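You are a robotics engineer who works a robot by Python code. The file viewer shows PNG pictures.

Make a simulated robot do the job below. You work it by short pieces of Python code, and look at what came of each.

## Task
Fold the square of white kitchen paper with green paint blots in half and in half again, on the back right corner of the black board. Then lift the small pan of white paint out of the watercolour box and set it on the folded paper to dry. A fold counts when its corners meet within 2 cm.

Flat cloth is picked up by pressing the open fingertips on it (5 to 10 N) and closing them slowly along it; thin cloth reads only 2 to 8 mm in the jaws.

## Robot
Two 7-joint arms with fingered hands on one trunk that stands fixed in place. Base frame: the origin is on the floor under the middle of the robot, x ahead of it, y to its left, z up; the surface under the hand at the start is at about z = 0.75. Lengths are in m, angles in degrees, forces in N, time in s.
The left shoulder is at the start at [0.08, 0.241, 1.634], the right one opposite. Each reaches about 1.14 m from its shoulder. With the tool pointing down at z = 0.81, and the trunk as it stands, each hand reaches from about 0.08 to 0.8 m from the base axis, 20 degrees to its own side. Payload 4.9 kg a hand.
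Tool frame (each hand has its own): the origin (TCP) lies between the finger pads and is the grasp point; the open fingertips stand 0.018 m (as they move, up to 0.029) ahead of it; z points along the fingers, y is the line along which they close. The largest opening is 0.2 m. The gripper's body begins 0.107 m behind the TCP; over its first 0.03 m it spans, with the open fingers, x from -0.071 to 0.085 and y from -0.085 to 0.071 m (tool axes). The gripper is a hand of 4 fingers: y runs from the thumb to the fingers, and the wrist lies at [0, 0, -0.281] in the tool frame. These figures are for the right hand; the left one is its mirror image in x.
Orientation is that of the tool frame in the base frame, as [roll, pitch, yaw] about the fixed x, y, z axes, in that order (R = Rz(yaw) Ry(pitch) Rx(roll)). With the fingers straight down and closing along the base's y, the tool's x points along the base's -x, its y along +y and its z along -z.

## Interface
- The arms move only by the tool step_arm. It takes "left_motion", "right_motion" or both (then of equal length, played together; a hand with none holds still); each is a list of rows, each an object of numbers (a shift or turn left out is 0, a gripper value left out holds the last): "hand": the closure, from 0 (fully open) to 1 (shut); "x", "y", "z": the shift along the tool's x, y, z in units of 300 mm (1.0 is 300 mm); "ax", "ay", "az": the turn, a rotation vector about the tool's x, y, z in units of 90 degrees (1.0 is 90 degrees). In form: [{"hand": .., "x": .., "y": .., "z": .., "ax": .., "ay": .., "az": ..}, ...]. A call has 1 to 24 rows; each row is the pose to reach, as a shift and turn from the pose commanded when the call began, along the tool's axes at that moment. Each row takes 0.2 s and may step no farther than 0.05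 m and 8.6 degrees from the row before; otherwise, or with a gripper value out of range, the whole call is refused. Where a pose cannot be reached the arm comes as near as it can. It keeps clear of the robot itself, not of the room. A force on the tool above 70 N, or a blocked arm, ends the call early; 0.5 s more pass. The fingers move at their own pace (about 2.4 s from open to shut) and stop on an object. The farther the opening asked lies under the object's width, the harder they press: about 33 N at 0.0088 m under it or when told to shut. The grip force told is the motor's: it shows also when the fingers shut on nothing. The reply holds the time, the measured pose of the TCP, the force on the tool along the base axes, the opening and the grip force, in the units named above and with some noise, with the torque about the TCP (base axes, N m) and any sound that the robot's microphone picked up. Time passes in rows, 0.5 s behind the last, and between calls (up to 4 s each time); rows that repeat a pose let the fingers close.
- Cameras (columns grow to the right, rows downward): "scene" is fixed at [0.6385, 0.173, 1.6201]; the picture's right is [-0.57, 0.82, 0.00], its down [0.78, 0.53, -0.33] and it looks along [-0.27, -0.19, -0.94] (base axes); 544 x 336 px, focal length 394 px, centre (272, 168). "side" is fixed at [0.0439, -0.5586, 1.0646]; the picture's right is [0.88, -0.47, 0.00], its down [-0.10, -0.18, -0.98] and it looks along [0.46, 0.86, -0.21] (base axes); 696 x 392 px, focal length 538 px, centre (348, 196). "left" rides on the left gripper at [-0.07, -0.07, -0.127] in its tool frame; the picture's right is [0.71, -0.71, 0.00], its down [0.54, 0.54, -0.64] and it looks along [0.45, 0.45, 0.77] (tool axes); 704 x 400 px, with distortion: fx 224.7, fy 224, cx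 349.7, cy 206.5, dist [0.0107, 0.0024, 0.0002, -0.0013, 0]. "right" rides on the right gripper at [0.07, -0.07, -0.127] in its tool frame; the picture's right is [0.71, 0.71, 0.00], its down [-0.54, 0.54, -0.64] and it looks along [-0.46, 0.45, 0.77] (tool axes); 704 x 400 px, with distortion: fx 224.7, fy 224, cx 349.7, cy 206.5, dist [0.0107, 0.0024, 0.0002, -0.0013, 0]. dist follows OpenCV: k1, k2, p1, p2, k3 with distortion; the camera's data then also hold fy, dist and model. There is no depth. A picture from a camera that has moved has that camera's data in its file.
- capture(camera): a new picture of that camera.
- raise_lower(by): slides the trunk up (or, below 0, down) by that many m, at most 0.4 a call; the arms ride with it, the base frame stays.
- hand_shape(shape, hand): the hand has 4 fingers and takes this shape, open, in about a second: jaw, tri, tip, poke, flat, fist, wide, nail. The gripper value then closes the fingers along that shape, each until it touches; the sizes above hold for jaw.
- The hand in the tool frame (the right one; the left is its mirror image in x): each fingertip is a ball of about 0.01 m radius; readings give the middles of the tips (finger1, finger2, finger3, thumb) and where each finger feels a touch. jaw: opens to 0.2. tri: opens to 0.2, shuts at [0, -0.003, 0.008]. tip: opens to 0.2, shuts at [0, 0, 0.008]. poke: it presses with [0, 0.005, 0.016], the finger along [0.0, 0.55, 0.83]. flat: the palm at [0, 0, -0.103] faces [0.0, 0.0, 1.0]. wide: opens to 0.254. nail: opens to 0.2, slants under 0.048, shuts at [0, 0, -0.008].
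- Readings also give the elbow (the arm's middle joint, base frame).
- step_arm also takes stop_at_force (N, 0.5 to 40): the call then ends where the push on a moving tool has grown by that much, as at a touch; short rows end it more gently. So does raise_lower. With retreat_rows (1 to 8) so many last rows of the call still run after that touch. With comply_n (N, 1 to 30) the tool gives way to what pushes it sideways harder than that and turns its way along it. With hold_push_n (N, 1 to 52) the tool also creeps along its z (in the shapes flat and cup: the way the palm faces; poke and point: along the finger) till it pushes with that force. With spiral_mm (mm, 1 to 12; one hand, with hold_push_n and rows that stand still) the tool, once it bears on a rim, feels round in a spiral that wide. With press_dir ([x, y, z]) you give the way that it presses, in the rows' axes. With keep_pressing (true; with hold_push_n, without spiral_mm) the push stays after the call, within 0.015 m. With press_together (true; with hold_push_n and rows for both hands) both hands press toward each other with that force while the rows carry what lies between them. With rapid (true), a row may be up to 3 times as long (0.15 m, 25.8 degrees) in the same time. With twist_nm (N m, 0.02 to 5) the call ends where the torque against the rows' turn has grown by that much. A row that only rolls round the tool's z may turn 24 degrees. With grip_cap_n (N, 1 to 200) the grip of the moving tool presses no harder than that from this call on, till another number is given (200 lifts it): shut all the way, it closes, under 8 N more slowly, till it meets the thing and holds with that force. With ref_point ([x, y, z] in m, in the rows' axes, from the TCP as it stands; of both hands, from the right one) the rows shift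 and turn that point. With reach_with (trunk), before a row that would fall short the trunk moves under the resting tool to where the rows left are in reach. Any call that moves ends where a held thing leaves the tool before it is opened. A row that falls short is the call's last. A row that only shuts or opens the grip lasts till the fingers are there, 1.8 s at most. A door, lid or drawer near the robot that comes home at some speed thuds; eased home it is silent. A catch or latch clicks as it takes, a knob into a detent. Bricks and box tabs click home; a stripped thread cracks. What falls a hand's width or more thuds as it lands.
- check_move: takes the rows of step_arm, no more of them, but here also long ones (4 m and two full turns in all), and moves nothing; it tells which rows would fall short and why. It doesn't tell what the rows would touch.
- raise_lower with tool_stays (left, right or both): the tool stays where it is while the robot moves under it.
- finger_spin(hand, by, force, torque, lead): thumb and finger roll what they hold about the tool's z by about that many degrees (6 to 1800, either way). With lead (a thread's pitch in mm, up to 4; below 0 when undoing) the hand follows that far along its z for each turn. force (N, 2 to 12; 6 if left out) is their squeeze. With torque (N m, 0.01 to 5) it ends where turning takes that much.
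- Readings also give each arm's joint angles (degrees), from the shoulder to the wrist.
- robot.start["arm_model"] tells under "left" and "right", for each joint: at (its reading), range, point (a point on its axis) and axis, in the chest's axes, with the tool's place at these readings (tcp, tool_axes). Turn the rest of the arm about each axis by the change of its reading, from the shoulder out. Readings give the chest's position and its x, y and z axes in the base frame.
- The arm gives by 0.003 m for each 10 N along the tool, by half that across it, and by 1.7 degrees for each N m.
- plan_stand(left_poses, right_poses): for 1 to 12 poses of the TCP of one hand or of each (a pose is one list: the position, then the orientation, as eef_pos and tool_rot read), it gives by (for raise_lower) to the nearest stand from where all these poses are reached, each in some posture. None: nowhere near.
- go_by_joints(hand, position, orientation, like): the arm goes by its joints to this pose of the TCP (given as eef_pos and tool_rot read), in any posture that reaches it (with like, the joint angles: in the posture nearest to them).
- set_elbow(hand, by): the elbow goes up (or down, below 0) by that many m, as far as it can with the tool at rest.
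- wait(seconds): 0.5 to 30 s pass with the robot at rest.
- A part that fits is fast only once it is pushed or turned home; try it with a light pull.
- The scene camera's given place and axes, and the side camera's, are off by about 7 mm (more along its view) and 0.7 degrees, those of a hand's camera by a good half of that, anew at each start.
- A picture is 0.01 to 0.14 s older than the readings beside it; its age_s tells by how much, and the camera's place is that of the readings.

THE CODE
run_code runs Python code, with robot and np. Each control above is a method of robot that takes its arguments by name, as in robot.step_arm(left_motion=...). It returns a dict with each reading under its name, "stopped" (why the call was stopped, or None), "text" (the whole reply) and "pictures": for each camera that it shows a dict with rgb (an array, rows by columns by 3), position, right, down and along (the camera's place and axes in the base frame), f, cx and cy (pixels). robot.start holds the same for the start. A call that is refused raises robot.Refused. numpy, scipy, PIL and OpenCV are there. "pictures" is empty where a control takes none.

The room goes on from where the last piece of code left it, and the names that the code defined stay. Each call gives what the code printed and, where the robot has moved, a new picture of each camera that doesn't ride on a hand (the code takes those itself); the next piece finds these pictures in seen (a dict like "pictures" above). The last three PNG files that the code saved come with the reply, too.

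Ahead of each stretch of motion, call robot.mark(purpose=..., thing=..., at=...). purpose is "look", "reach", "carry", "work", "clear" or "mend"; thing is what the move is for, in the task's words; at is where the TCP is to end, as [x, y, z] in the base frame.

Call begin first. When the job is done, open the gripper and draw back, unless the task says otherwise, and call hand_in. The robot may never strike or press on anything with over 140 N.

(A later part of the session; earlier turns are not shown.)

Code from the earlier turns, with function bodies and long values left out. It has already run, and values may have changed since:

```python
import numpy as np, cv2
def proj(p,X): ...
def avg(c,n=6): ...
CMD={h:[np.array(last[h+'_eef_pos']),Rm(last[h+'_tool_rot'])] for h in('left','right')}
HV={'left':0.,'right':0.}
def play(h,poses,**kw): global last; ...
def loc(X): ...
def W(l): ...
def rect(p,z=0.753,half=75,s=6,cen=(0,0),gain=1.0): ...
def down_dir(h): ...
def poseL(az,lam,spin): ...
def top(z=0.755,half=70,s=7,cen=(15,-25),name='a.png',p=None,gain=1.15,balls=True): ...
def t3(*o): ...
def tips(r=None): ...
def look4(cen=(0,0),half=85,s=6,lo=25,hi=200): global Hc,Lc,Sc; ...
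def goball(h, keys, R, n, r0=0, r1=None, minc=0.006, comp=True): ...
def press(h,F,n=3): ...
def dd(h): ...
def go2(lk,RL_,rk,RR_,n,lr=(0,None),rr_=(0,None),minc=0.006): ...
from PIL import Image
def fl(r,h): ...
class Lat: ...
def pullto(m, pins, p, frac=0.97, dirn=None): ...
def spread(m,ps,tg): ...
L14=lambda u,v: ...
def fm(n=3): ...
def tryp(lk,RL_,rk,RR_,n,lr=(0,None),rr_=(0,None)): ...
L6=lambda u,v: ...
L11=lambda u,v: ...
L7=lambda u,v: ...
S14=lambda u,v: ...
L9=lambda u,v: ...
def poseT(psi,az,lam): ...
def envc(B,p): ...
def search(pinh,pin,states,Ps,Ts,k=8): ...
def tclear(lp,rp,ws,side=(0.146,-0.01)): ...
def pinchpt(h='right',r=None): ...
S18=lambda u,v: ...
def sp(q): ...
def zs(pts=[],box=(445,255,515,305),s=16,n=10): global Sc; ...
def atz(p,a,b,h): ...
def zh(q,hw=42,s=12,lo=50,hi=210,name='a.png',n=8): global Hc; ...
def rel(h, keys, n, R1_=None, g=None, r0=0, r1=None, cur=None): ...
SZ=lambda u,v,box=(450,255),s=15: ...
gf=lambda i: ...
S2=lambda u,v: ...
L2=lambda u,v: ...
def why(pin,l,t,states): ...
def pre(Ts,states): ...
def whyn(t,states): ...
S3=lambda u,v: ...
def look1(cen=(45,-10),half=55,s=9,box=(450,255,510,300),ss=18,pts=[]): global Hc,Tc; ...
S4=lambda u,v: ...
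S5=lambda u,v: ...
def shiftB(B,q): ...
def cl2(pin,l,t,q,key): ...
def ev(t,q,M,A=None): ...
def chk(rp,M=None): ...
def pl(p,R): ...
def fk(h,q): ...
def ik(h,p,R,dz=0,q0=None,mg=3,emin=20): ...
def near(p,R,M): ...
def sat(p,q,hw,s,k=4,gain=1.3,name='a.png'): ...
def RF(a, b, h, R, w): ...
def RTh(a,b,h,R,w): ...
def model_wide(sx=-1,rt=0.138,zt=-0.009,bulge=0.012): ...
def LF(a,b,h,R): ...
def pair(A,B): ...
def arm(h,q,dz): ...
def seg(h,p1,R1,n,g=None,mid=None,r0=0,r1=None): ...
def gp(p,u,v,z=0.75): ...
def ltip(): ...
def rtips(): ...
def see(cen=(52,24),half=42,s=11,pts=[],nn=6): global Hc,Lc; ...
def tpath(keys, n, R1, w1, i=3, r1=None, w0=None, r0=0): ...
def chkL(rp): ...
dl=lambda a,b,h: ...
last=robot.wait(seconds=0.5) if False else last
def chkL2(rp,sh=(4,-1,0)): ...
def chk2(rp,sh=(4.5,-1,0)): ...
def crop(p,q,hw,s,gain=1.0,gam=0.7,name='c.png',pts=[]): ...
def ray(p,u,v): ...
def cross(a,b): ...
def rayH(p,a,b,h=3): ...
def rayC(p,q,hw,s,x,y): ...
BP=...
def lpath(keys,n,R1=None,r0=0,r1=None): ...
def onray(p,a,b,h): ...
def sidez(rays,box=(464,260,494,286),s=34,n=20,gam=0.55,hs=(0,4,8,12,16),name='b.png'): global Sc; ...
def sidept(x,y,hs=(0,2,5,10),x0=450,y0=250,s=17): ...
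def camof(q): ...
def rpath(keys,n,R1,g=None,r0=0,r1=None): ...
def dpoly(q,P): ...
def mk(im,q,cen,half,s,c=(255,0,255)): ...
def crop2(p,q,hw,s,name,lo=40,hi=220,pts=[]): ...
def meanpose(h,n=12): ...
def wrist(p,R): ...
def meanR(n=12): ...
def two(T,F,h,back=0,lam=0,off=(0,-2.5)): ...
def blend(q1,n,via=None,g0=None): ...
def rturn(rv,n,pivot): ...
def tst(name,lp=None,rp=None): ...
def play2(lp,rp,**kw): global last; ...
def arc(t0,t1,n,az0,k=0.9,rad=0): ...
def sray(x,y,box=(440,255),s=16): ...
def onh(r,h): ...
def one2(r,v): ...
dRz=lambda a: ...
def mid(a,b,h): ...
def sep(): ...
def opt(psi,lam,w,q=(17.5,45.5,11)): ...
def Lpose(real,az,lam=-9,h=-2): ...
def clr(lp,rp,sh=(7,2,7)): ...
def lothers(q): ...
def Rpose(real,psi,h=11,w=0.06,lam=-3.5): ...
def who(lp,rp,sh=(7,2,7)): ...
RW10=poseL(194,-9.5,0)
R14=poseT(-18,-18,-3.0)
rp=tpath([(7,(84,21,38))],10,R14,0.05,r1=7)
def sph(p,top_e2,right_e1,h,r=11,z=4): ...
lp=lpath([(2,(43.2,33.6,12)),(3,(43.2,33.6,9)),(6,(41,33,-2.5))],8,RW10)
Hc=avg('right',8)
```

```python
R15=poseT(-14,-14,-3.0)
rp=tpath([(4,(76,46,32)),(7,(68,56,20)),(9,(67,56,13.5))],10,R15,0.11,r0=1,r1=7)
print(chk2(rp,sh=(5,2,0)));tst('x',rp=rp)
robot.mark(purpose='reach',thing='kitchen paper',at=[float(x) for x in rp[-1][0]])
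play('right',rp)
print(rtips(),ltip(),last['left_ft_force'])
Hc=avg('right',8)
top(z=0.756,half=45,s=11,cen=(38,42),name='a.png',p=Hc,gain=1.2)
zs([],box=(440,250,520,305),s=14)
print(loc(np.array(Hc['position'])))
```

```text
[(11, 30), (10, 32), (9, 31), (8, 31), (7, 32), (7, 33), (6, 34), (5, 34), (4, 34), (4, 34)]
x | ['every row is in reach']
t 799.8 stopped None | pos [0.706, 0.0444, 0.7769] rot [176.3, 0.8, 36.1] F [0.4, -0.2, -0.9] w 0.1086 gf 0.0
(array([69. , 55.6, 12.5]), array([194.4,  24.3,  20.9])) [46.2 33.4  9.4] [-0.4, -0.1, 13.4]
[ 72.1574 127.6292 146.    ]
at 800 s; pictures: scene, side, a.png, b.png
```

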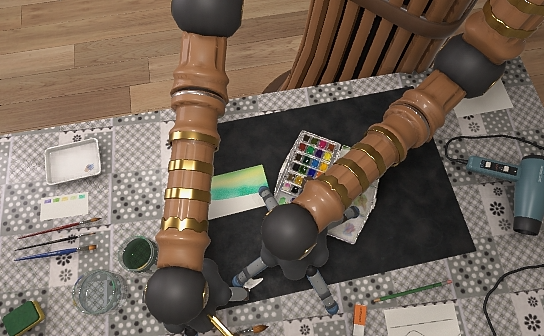

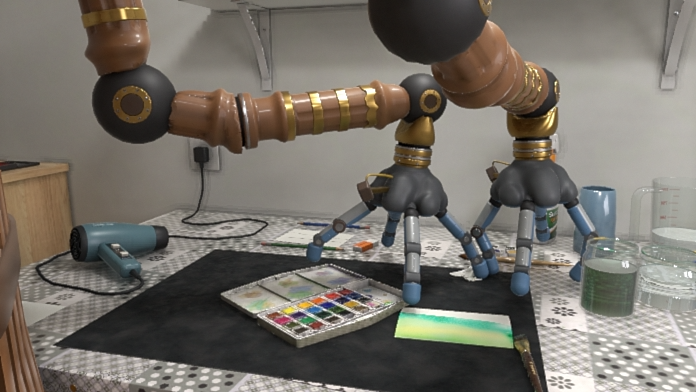

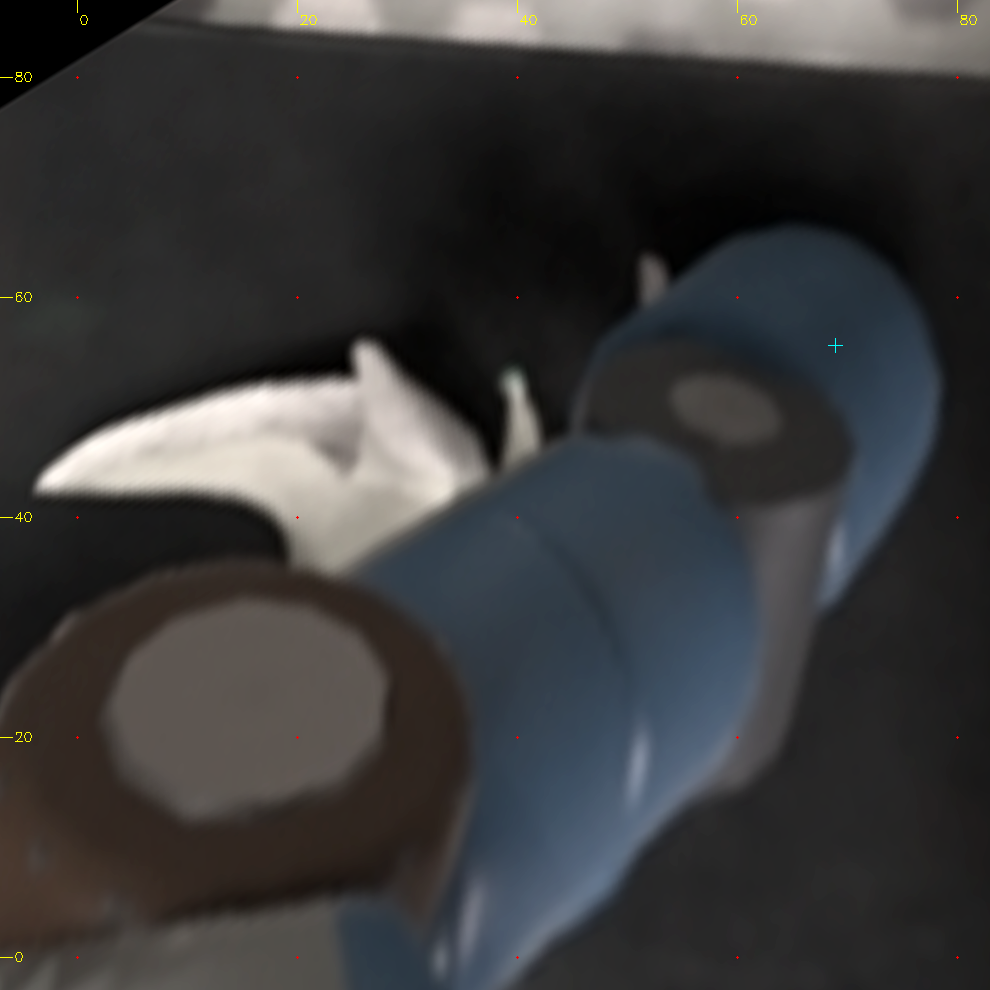

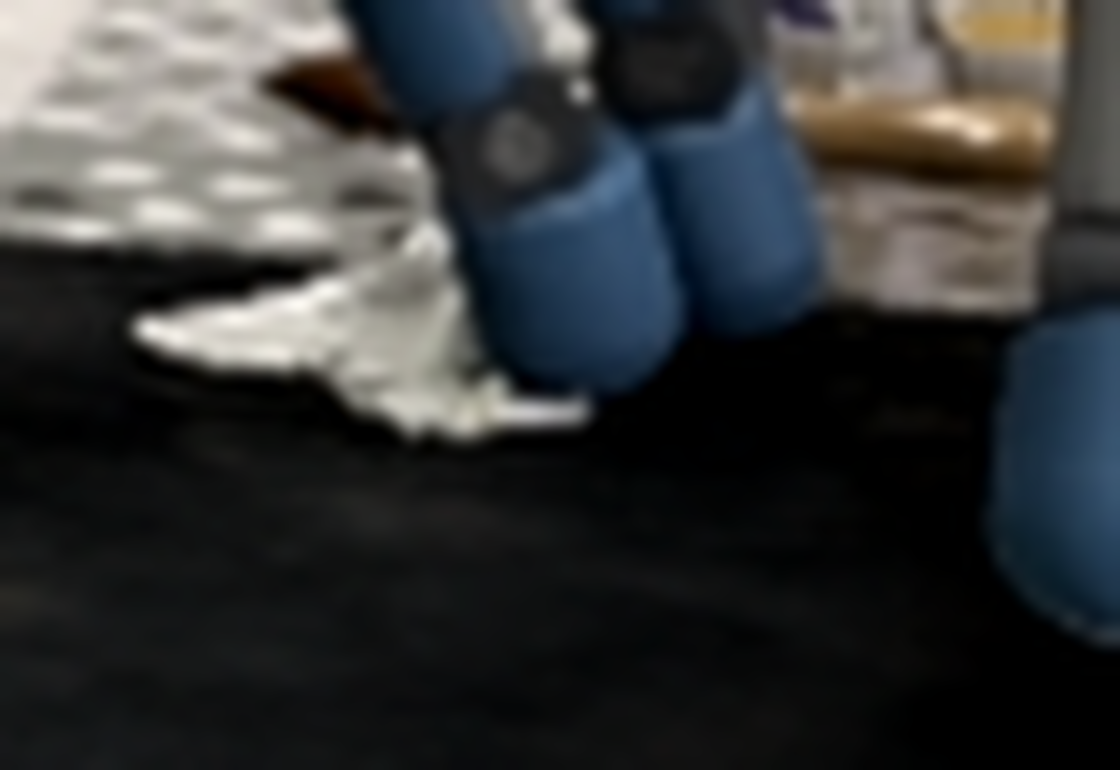

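```python
p0,R0=CMD['right']
robot.mark(purpose='work',thing='kitchen paper',at=[float(x) for x in p0+dl(-27,0,-3)])
rp=[(p0+dl(*q),R0,None) for q in [(-1,0.4,-1.5),(-3,0.8,-3),(-6,1,-3),(-9,1,-3),(-12,1,-3),(-15,1,-3),(-18,1,-3),(-20,1,-3),(-20,1,-3)]]
print(chk2(rp,sh=(5,2,0)))
play('right',rp,hold_push_n=5,press_dir=down_dir('right'),keep_pressing=True)
print(rtips(),ltip(),last['left_ft_force'])
Hc=avg('right',8)
top(z=0.756,half=45,s=11,cen=(38,42),name='a.png',p=Hc,gain=1.2)
zs([],box=(440,250,520,305),s=14)
```

```text
[(4, 35), (4, 35), (3, 36), (2, 36), (1, 37), (1, 37), (0, 38), (-1, 39), (-1, 39)]
t 801.8 stopped None | pos [0.6926, 0.0576, 0.7742] rot [176.8, 0.6, 36.0] F [1.6, -1.8, 5.5] w 0.1097 gf 0.0
(array([49.5, 58.7,  9.9]), array([175.6,  25.9,  17.7])) [45.5 33.5  8.8] [0.7, -0.5, 13.0]
at 802 s; pictures: scene, side, a.png, b.png
```

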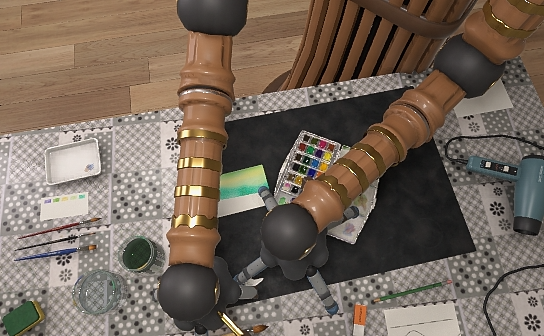

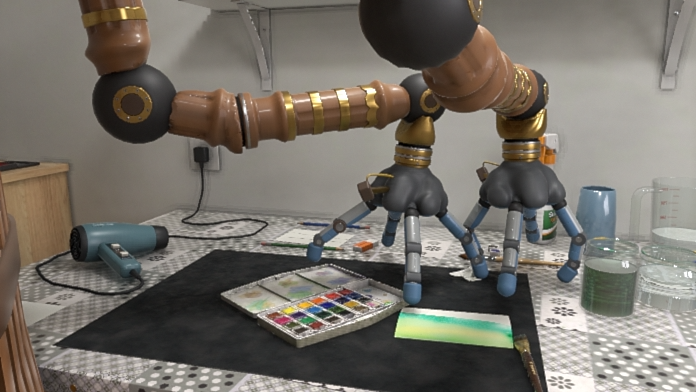

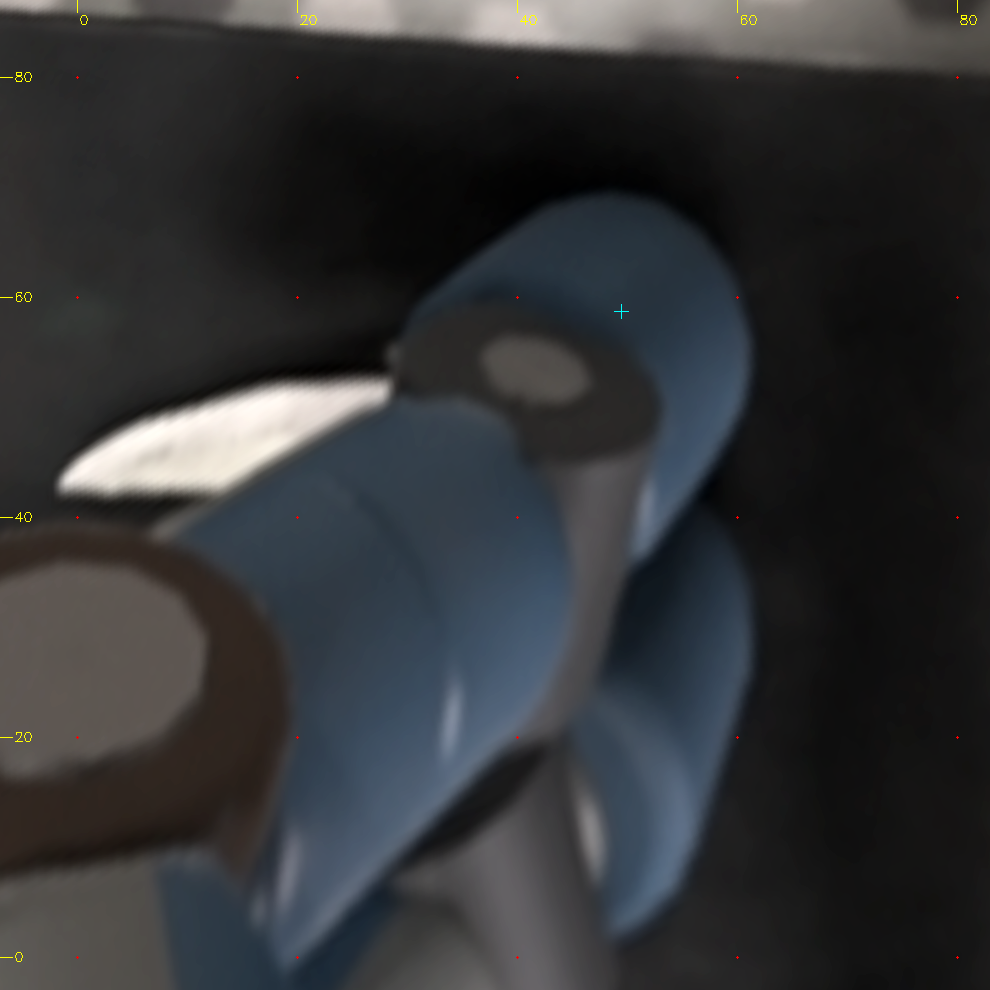

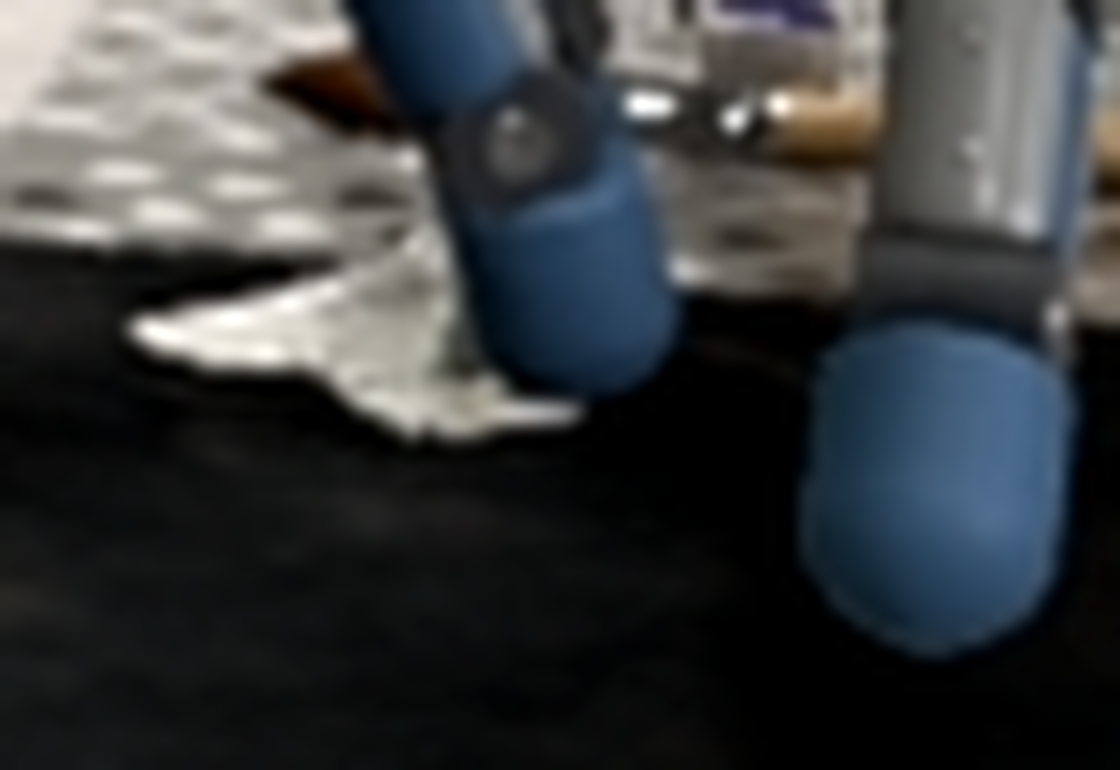

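```python
p0,R0=CMD['right']
rp=[(p0+dl(*q,0),R0,None) for q in [(-2,-0.9),(-4,-1.6),(-6,-2.4),(-8,-3.3),(-10,-4.2),(-11,-4.6),(-11,-4.6),(-11,-4.6),(-11,-4.6)]]
print(chk2(rp,sh=(5,2,0)))
play('right',rp,hold_push_n=8,press_dir=down_dir('right'),keep_pressing=True)
print(rtips(),ltip(),last['left_ft_force'])
Hc=avg('right',8)
top(z=0.756,half=45,s=11,cen=(38,42),name='a.png',p=Hc,gain=1.2)
zs([],box=(440,250,520,305),s=14)
```

```text
[(-1, 39), (-2, 39), (-3, 39), (-3, 39), (-4, 39), (-4, 39), (-4, 39), (-4, 39), (-4, 39)]
t 803.9 stopped None | pos [0.6817, 0.0604, 0.7736] rot [177.0, 0.4, 36.0] F [2.6, -0.3, 8.7] w 0.1096 gf 0.0
(array([40.3, 53.5,  9.8]), array([165.4,  21.2,  16.8])) [45.7 33.6  8.8] [-0.6, 0.5, 12.5]
at 804 s; pictures: scene, side, a.png, b.png
```

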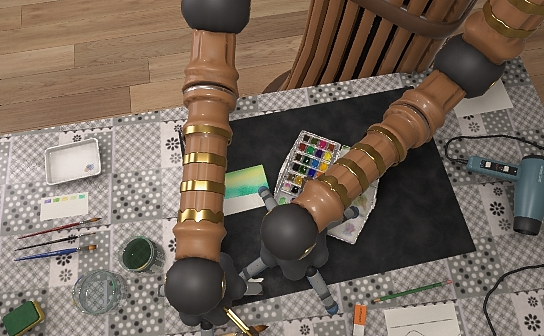

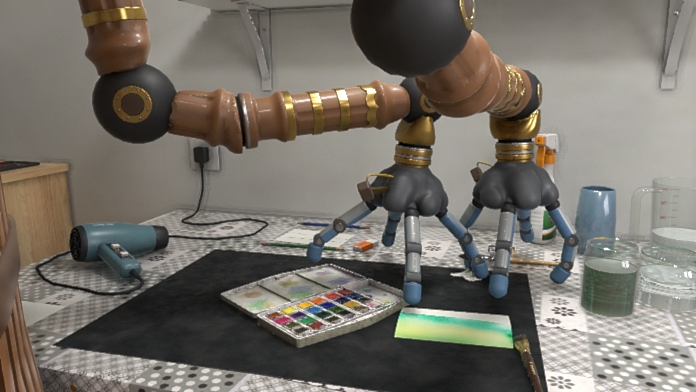

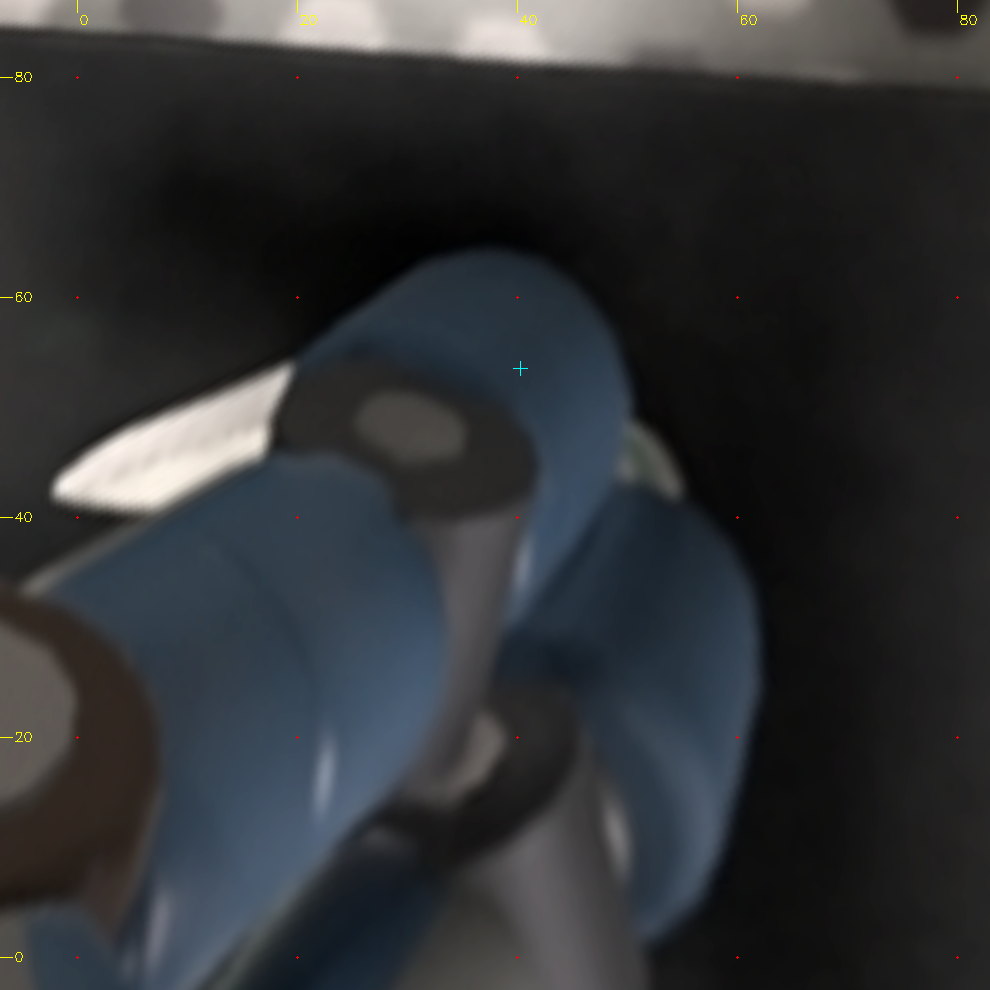

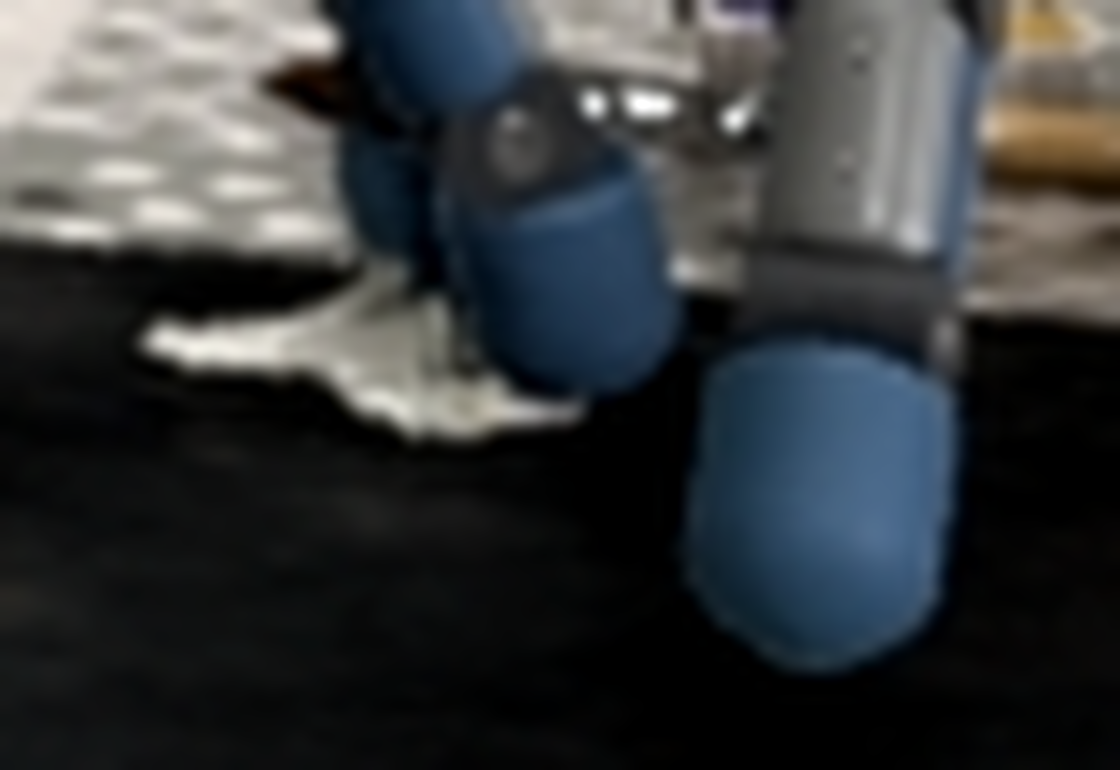

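```python
p0,R0=CMD['right']
rp=[(p0+dl(*q,0),R0,None) for q in [(0,0),(0,0),(-0.5,0.7),(-1,1.4),(-1.5,2),(-1.5,2),(-1.5,2)]]
play('right',rp,hold_push_n=15,press_dir=down_dir('right'),keep_pressing=True)
print(rtips(),ltip(),last['left_ft_force'])
p0,R0=CMD['right']
rp=[(p0+dl(0,0.5,h),R15,None) for h in (1,3,6,10,15,21)]+[(p0+dl(*q),R15,None) for q in [(6,2,25),(18,3,26),(30,1,25),(38,-1,24),(38,-1,24)]]
print(chk2(rp,sh=(5,2,0)))
robot.mark(purpose='clear',thing='kitchen paper',at=[float(x) for x in rp[-1][0]])
play('right',rp)
print(rtips(),ltip(),last['left_ft_force'])
Hc=avg('right',12)
top(z=0.756,half=45,s=11,cen=(38,42),name='a.png',p=Hc,gain=1.2)
zs([],box=(440,250,520,305),s=14)
print(loc(np.array(Hc['position'])))
```

```text
t 805.6 stopped None | pos [0.6806, 0.063, 0.7724] rot [177.7, 0.5, 36.4] F [1.5, -5.2, 14.5] w 0.1094 gf 0.1
(array([38.4, 54.3, 10.2]), array([162.9,  23. ,  14.8])) [43.9 35.   9.4] [0.6, 0.4, 12.6]
[(-4, 42), (-4, 42), (-4, 42), (-4, 42), (-4, 42), (-4, 41), (-4, 40), (1, 37), (5, 33), (8, 31), (8, 31)]
t 808.0 stopped None | pos [0.7081, 0.0395, 0.7921] rot [175.7, 0.2, 36.8] F [-0.5, -0.2, -0.1] w 0.1102 gf 0.1
(array([72.5, 53.1, 26.8]), array([199.4,  22.7,  36.8])) [44.2 34.9  9.4] [-1.7, 1.2, 12.5]
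[ 75.0948 122.15   160.5   ]
at 811 s; pictures: scene, side, a.png, b.png
```

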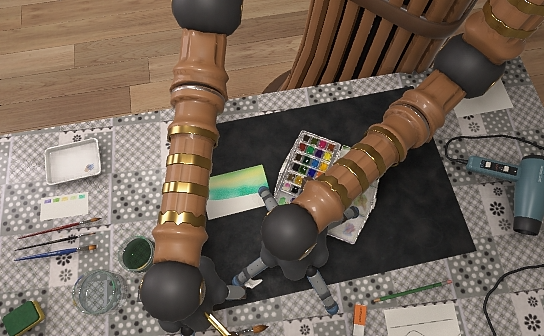

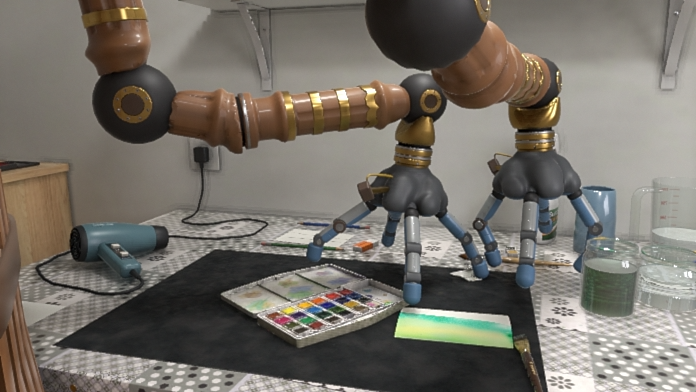

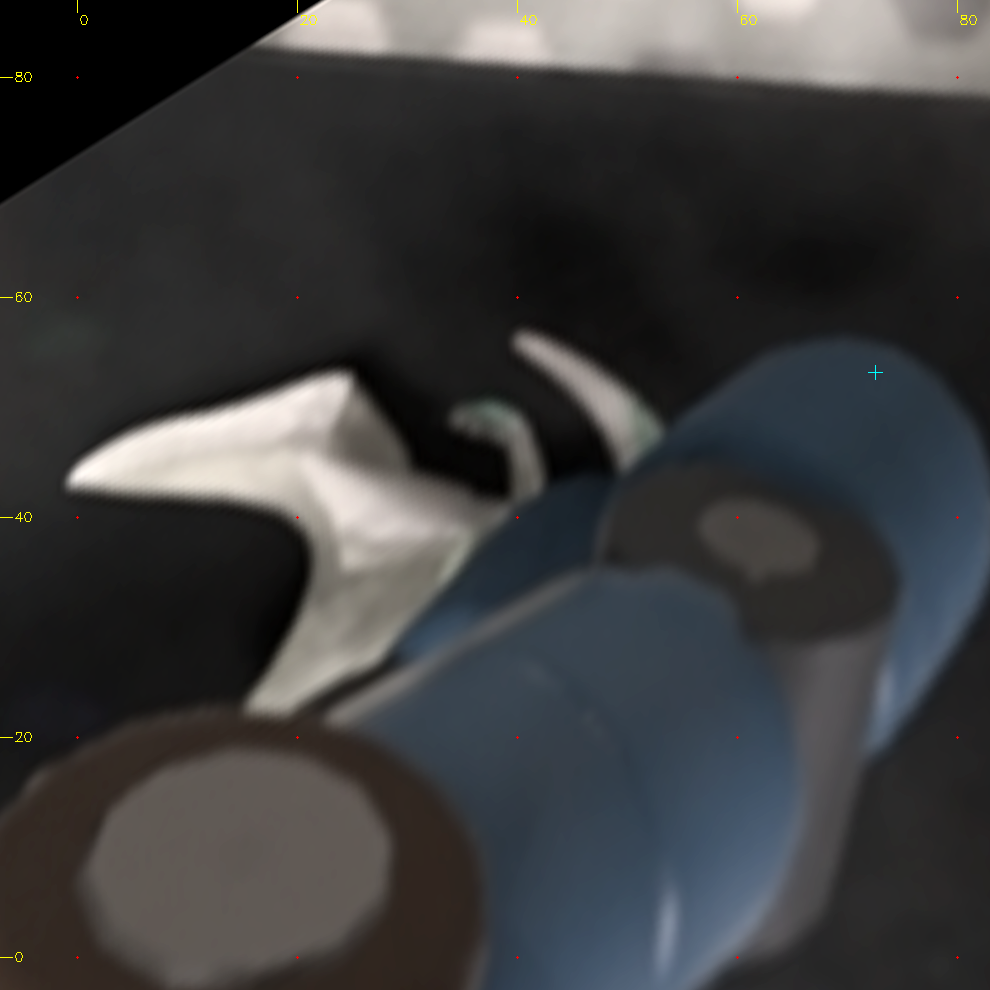

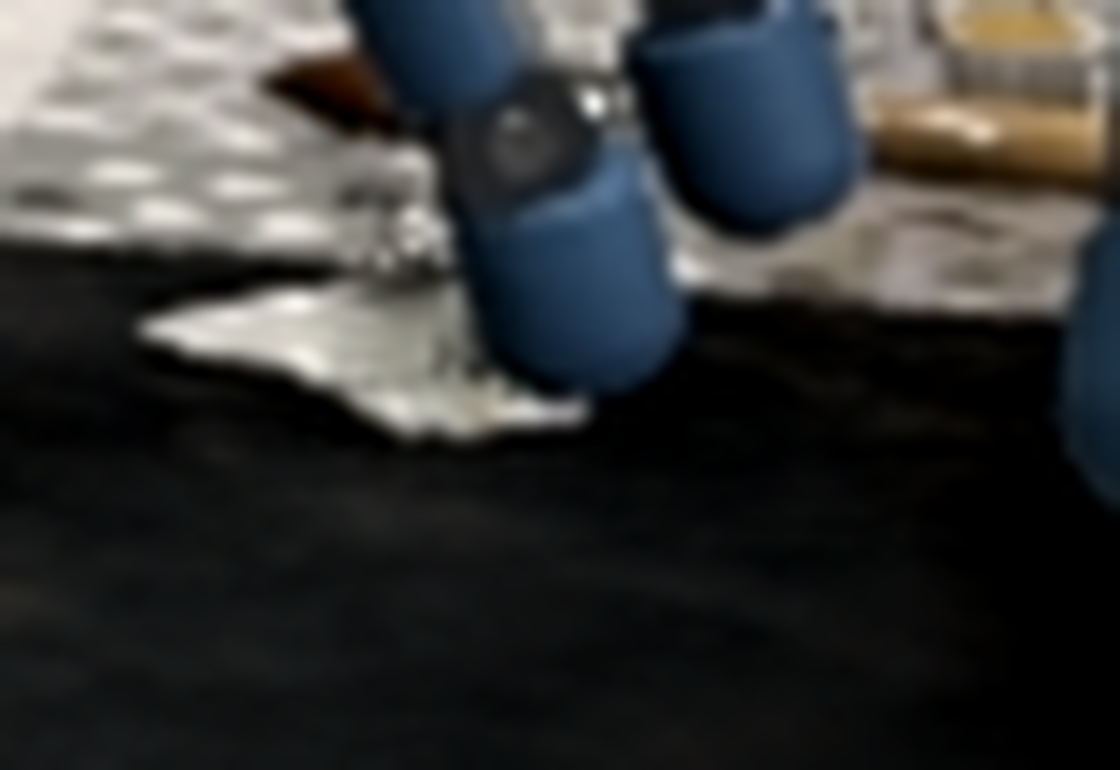

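```python
lp=lpath([(2,(41,33,4)),(4,(42,33,12)),(6,(42,33,25)),(8,(34,28,38)),(11,(8,14,44))],12,RW10)
rp=tpath([(6,(72.5,53,27)),(11,(72,26,38))],12,R14,0.06,r0=6,r1=11)
print([clr(a,b,sh=(5,2,0)) for a,b in zip(lp,rp)]);tst('x',lp,rp)
for x in lothers(lp[-1]): print(x,round(dpoly(x,BP)))
```

```text
[(11, 31), (10, 31), (9, 31), (8, 31), (6, 31), (4, 31), (5, 30), (8, 28), (11, 27), (16, 28), (25, 26), (25, 26)]
x | ['every row is in reach']
[ -90. -153.   67.] 8
[10. 14. 44.] 125
[-157.  114.   67.] 104
[-253.  -52.   92.] -13
at 811 s; pictures: scene, side
```

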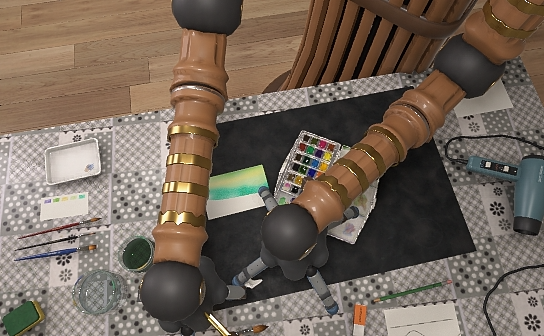

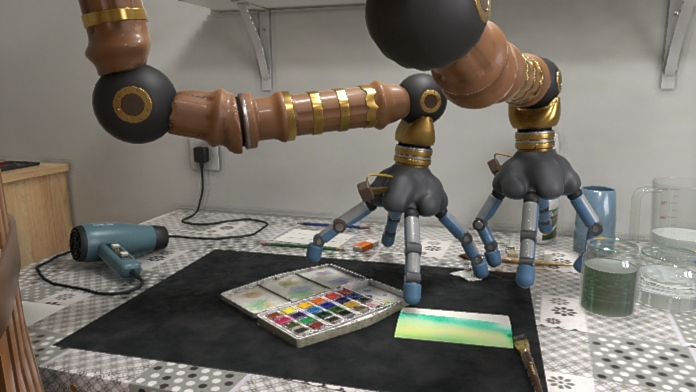

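```python
robot.mark(purpose='clear',thing='kitchen paper',at=[float(x) for x in lp[-1][0]])
print([clr(a,(CMD['right'][0],CMD['right'][1],HV['right']),sh=(5,2,0))[0] for a in lp])
play('left',lp)
print(ltip())
Hc=avg('right',12);HB3=Hc
top(z=0.756,half=45,s=11,cen=(33,40),name='a.png',p=Hc,gain=1.2)
zs([],box=(440,250,520,305),s=14)
S=avg('scene',12)
crop2(S,(25,40,5),26,18,'c.png',lo=40,hi=240)
```

```text
[11, 10, 9, 8, 6, 4, 6, 12, 19, 28, 40, 40]
t 813.4 stopped None | pos [0.4703, 0.1603, 0.811] rot [-170.1, 0.2, 64.7] F [0.3, 0.6, 0.0] w 0.2531 gf 0.2
[ 8.5 14.1 44.1]
at 813 s; pictures: scene, side, a.png, b.png, c.png
```

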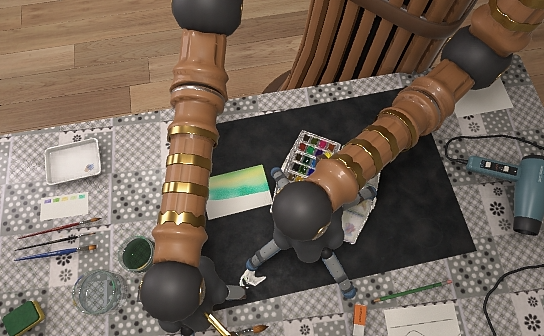

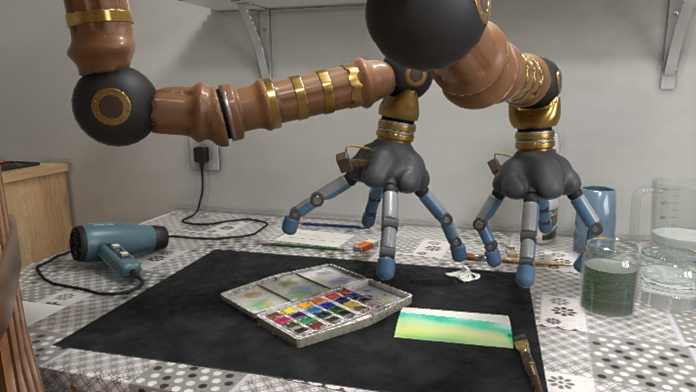

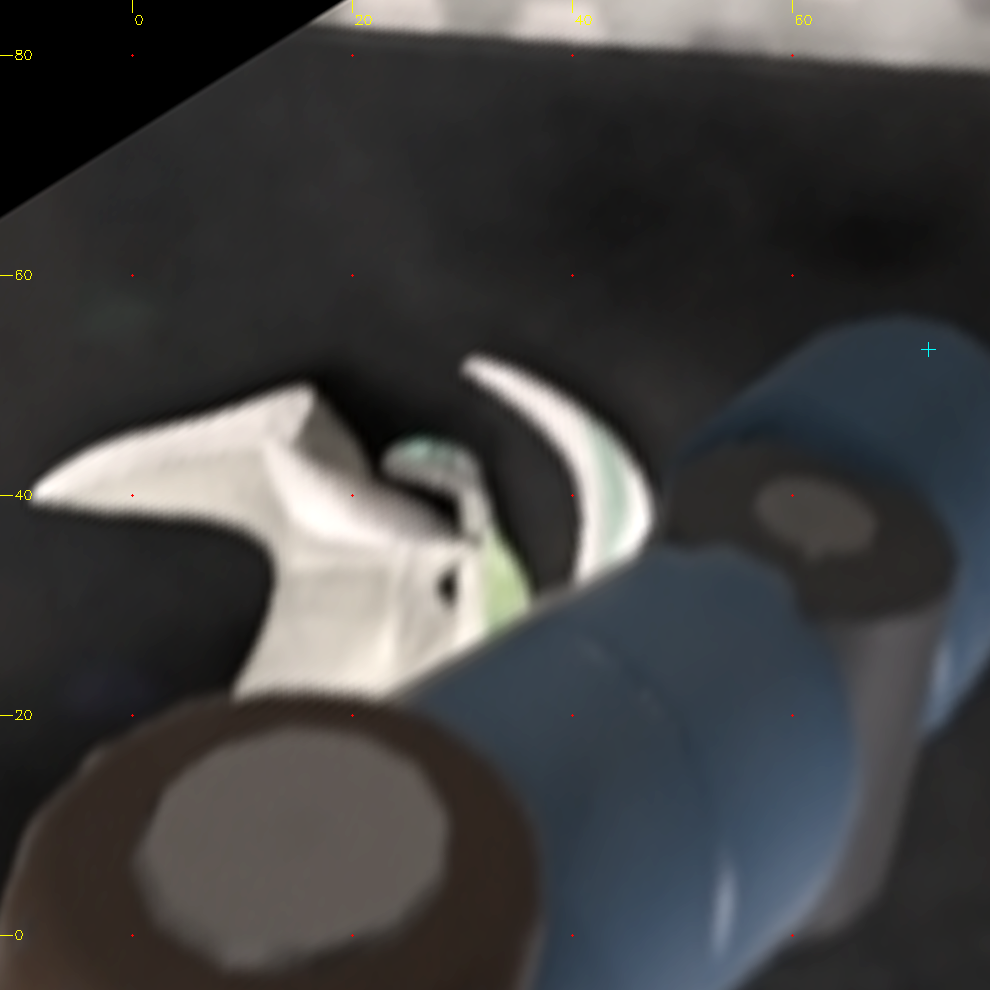

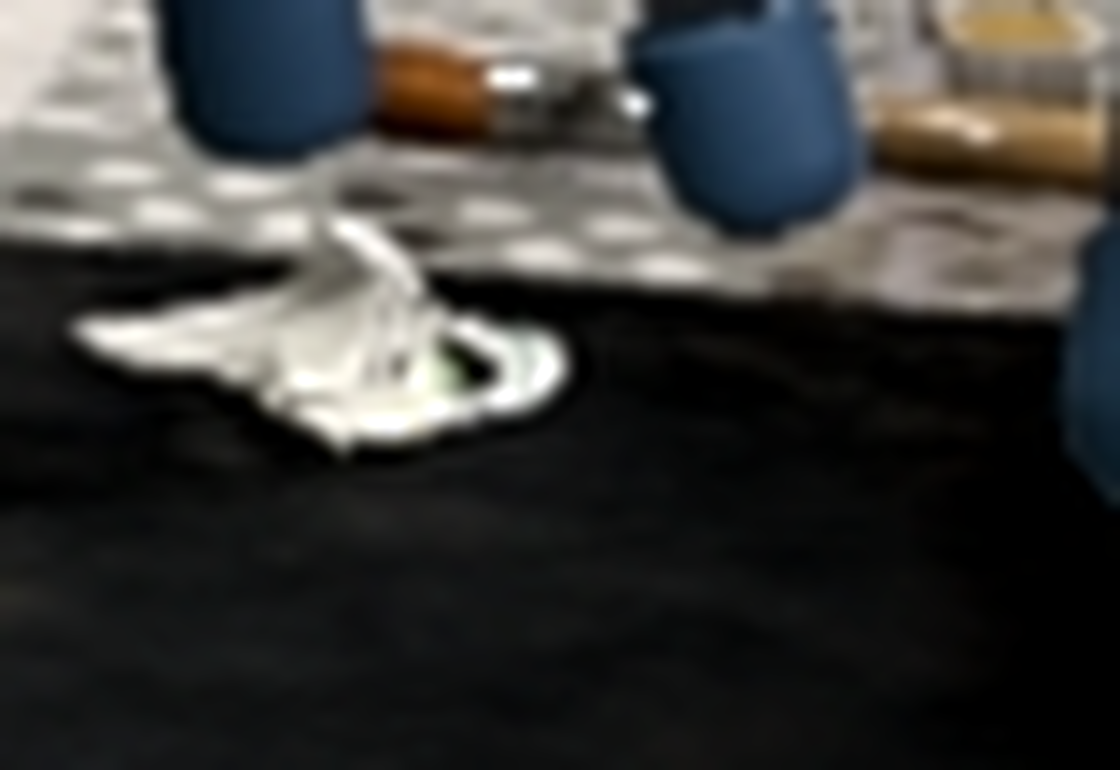

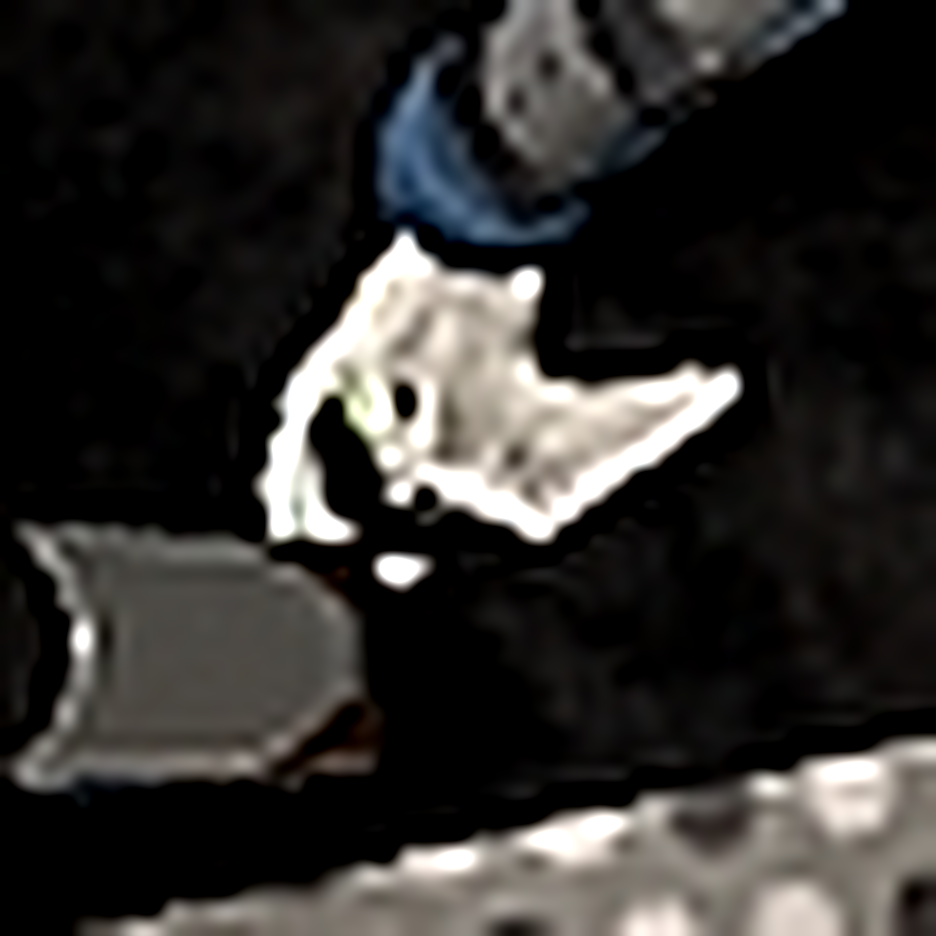

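```python
b=(440,250)
print('A',cross(rayH(Hc,12,44.5,4),sray(335,222,box=b,s=14)))
print('D',cross(rayH(Hc,30,51.5,4),sray(455,322,box=b,s=14)))
print('v1',cross(rayH(Hc,-9,40,4),sray(72,328,box=b,s=14)))
u0,v0=[int(x) for x in proj(S,W((25,40,5)))]
def scr(x,y): return ray(S,u0-26+x/18,v0-26+y/18)
o1=np.array([-9,40])-onh(scr(740,382),4)[:2];o2=np.array([30,51.5])-onh(scr(428,568),3)[:2];print(o1,o2)
o=(o1+o2)/2
for n,(x,y,h) in dict(O=(528,275,8),lobe=(405,230,1),Atip=(540,538,17),neck=(300,390,2),notch=(540,370,4)).items(): print(n,onh(scr(x,y),h)[:2]+o)
for n,(x,y) in dict(O=(222,378),O2=(268,402),lobe=(345,455)).items():
    r=sray(x,y,box=b,s=14);print(n,one2(r,20),one2(r,14),onh(r,1))
im=rect(S,0.756,45,10,(33-o[0],40-o[1]),1.0);Image.fromarray(im).save('a.png')
```

```text
A (array([16.7, 50.2, 15.6]), array([19.4, 49.9, 14.6]))
D (array([29.9, 51.3,  3.6]), array([34.3, 50.8,  2.5]))
v1 (array([-10.1,  39. ,   2. ]), array([-11.4,  39.2,   2.7]))
[-1.8  1.3] [-3.6  2.9]
O [10.8 22.4]
lobe [23.6 12.6]
Atip [17.1 51.9]
neck [40.2 27. ]
notch [12.4 32.9]
O [ 6.5 20.   4.4] [ 6.5 14.   6.5] [ 6.6 29.5  1. ]
O2 [12.  20.   1.8] [11.9 14.   3.9] [12.  22.1  1. ]
lobe [21.2 20.  -4.2] [21. 14. -2.] [20.8  5.8  1. ]
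at 813 s; pictures: a.png
```

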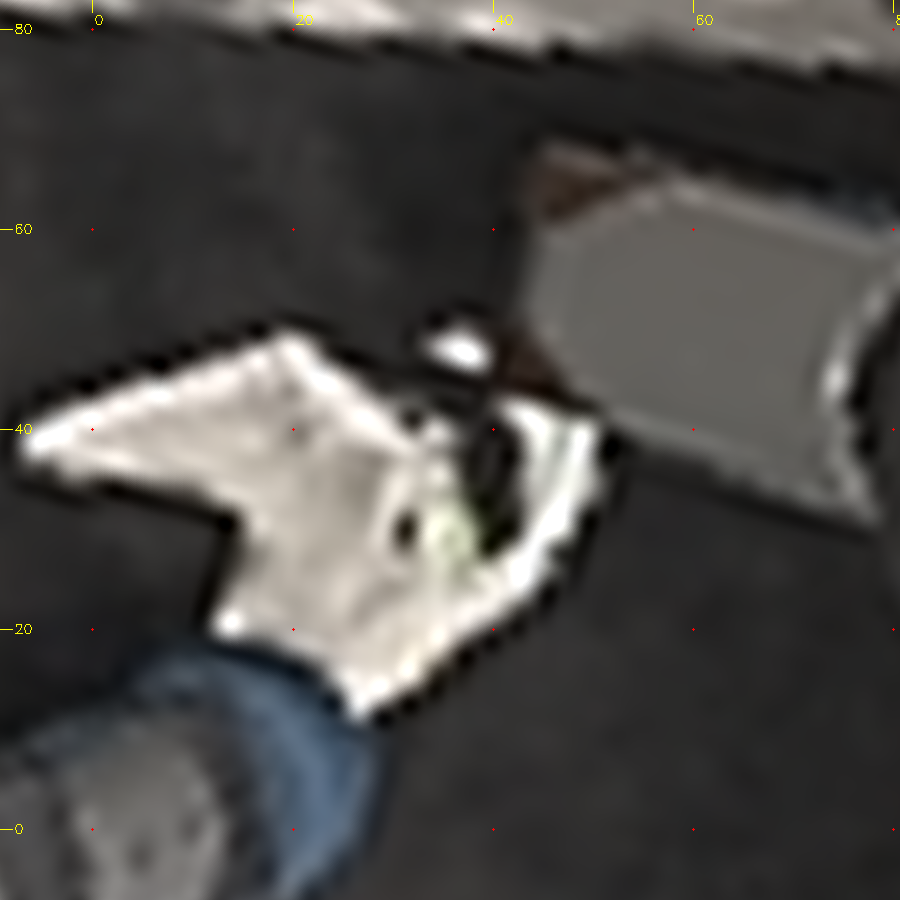

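```python
R16=poseT(-14,-14,-2.5)
rp=tpath([(2,(62,55,33)),(5,(25,55,36)),(8,(1,47,33))],9,R16,0.145,r0=1,r1=8)
print(chk2(rp,sh=(5,2,0)));tst('x',rp=rp)
lp0=Lpose((13,22),194,lam=-9.5,h=8);print(clr(lp0,Rpose((2,48),-14,h=24,w=0.145),sh=(5,2,0)),clr(lp0,Rpose((22,50),-14,h=11,w=0.145),sh=(5,2,0)))
for x in lothers(lp0): print(x,round(dpoly(x,BP)))
for x in lothers(Lpose((4,13),194,lam=-9.5,h=8)): print(x,round(dpoly(x,BP)))
```

```text
[(38, 32), (35, 32), (29, 32), (23, 34), (19, 34), (15, 32), (11, 31), (9, 28), (9, 28)]
x | ['every row is in reach']
(3, 28) (7, 21)
[ -92. -149.   31.] 4
[ 8. 18.  8.] 127
[-158.  118.   31.] 107
[-255.  -48.   56.] -9
[-101. -158.   31.] 3
[-1.  9.  8.] 115
[-167.  109.   31.] 95
[-264.  -57.   56.] -8
at 813 s; pictures: scene, side
```

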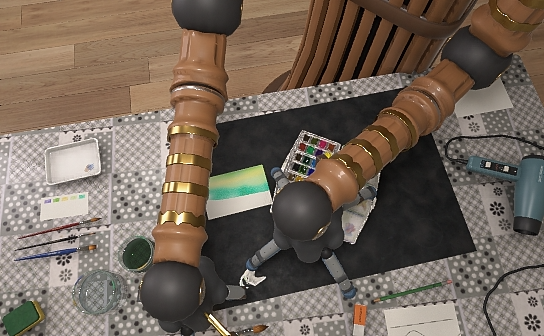

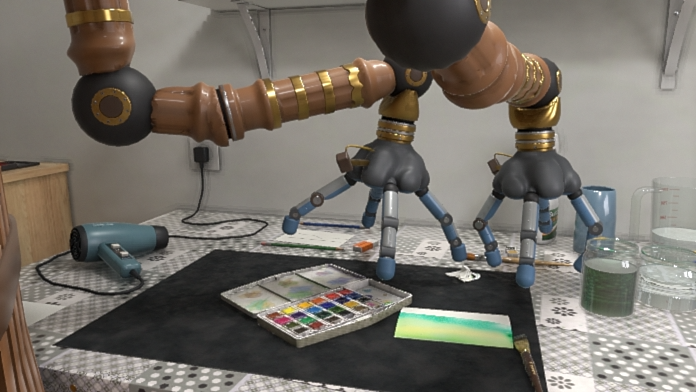

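```python
RW11=poseL(205,-9.5,0)
lp=lpath([(8,(5,10,36))],9,RW11,r1=8)
print([clr(a,b,sh=(5,2,0)) for a,b in zip(lp,rp)]);tst('x',lp,rp)
for x in lothers(Lpose((4,13),205,lam=-9.5,h=8)): print(x,round(dpoly(x,BP)))
robot.mark(purpose='reach',thing='kitchen paper',at=[float(x) for x in rp[-1][0]])
play2(lp,rp)
print(rtips(),ltip())
Hc=avg('right',12)
top(z=0.756,half=45,s=11,cen=(22,30),name='a.png',p=Hc,gain=1.2)
zs([],box=(440,250,520,305),s=14)
print(loc(np.array(Hc['position'])))
```

```text
[(38, 32), (35, 32), (31, 32), (26, 34), (22, 34), (18, 32), (15, 31), (12, 28), (12, 28)]
x | ['every row is in reach']
[ -67. -174.   31.] 39
[-1.  9.  8.] 115
[-183.   75.   31.] 57
[-247. -106.   56.] -53
t 815.5 stopped None | pos [0.457, 0.1345, 0.8005] rot [-169.8, -0.1, 75.5] F [-0.2, -0.7, -0.1] w 0.2531 gf 0.0
t 815.5 stopped None | pos [0.6597, 0.0655, 0.797] rot [176.1, 0.1, 36.7] F [1.1, 0.0, 0.2] w 0.1425 gf 0.0
(array([ 2.4, 46.2, 31.3]), array([161.1,   7. ,  42. ])) [ 5.8 10.2 32.8]
[ 23.5544 114.0541 165.4   ]
at 816 s; pictures: scene, side, a.png, b.png
```

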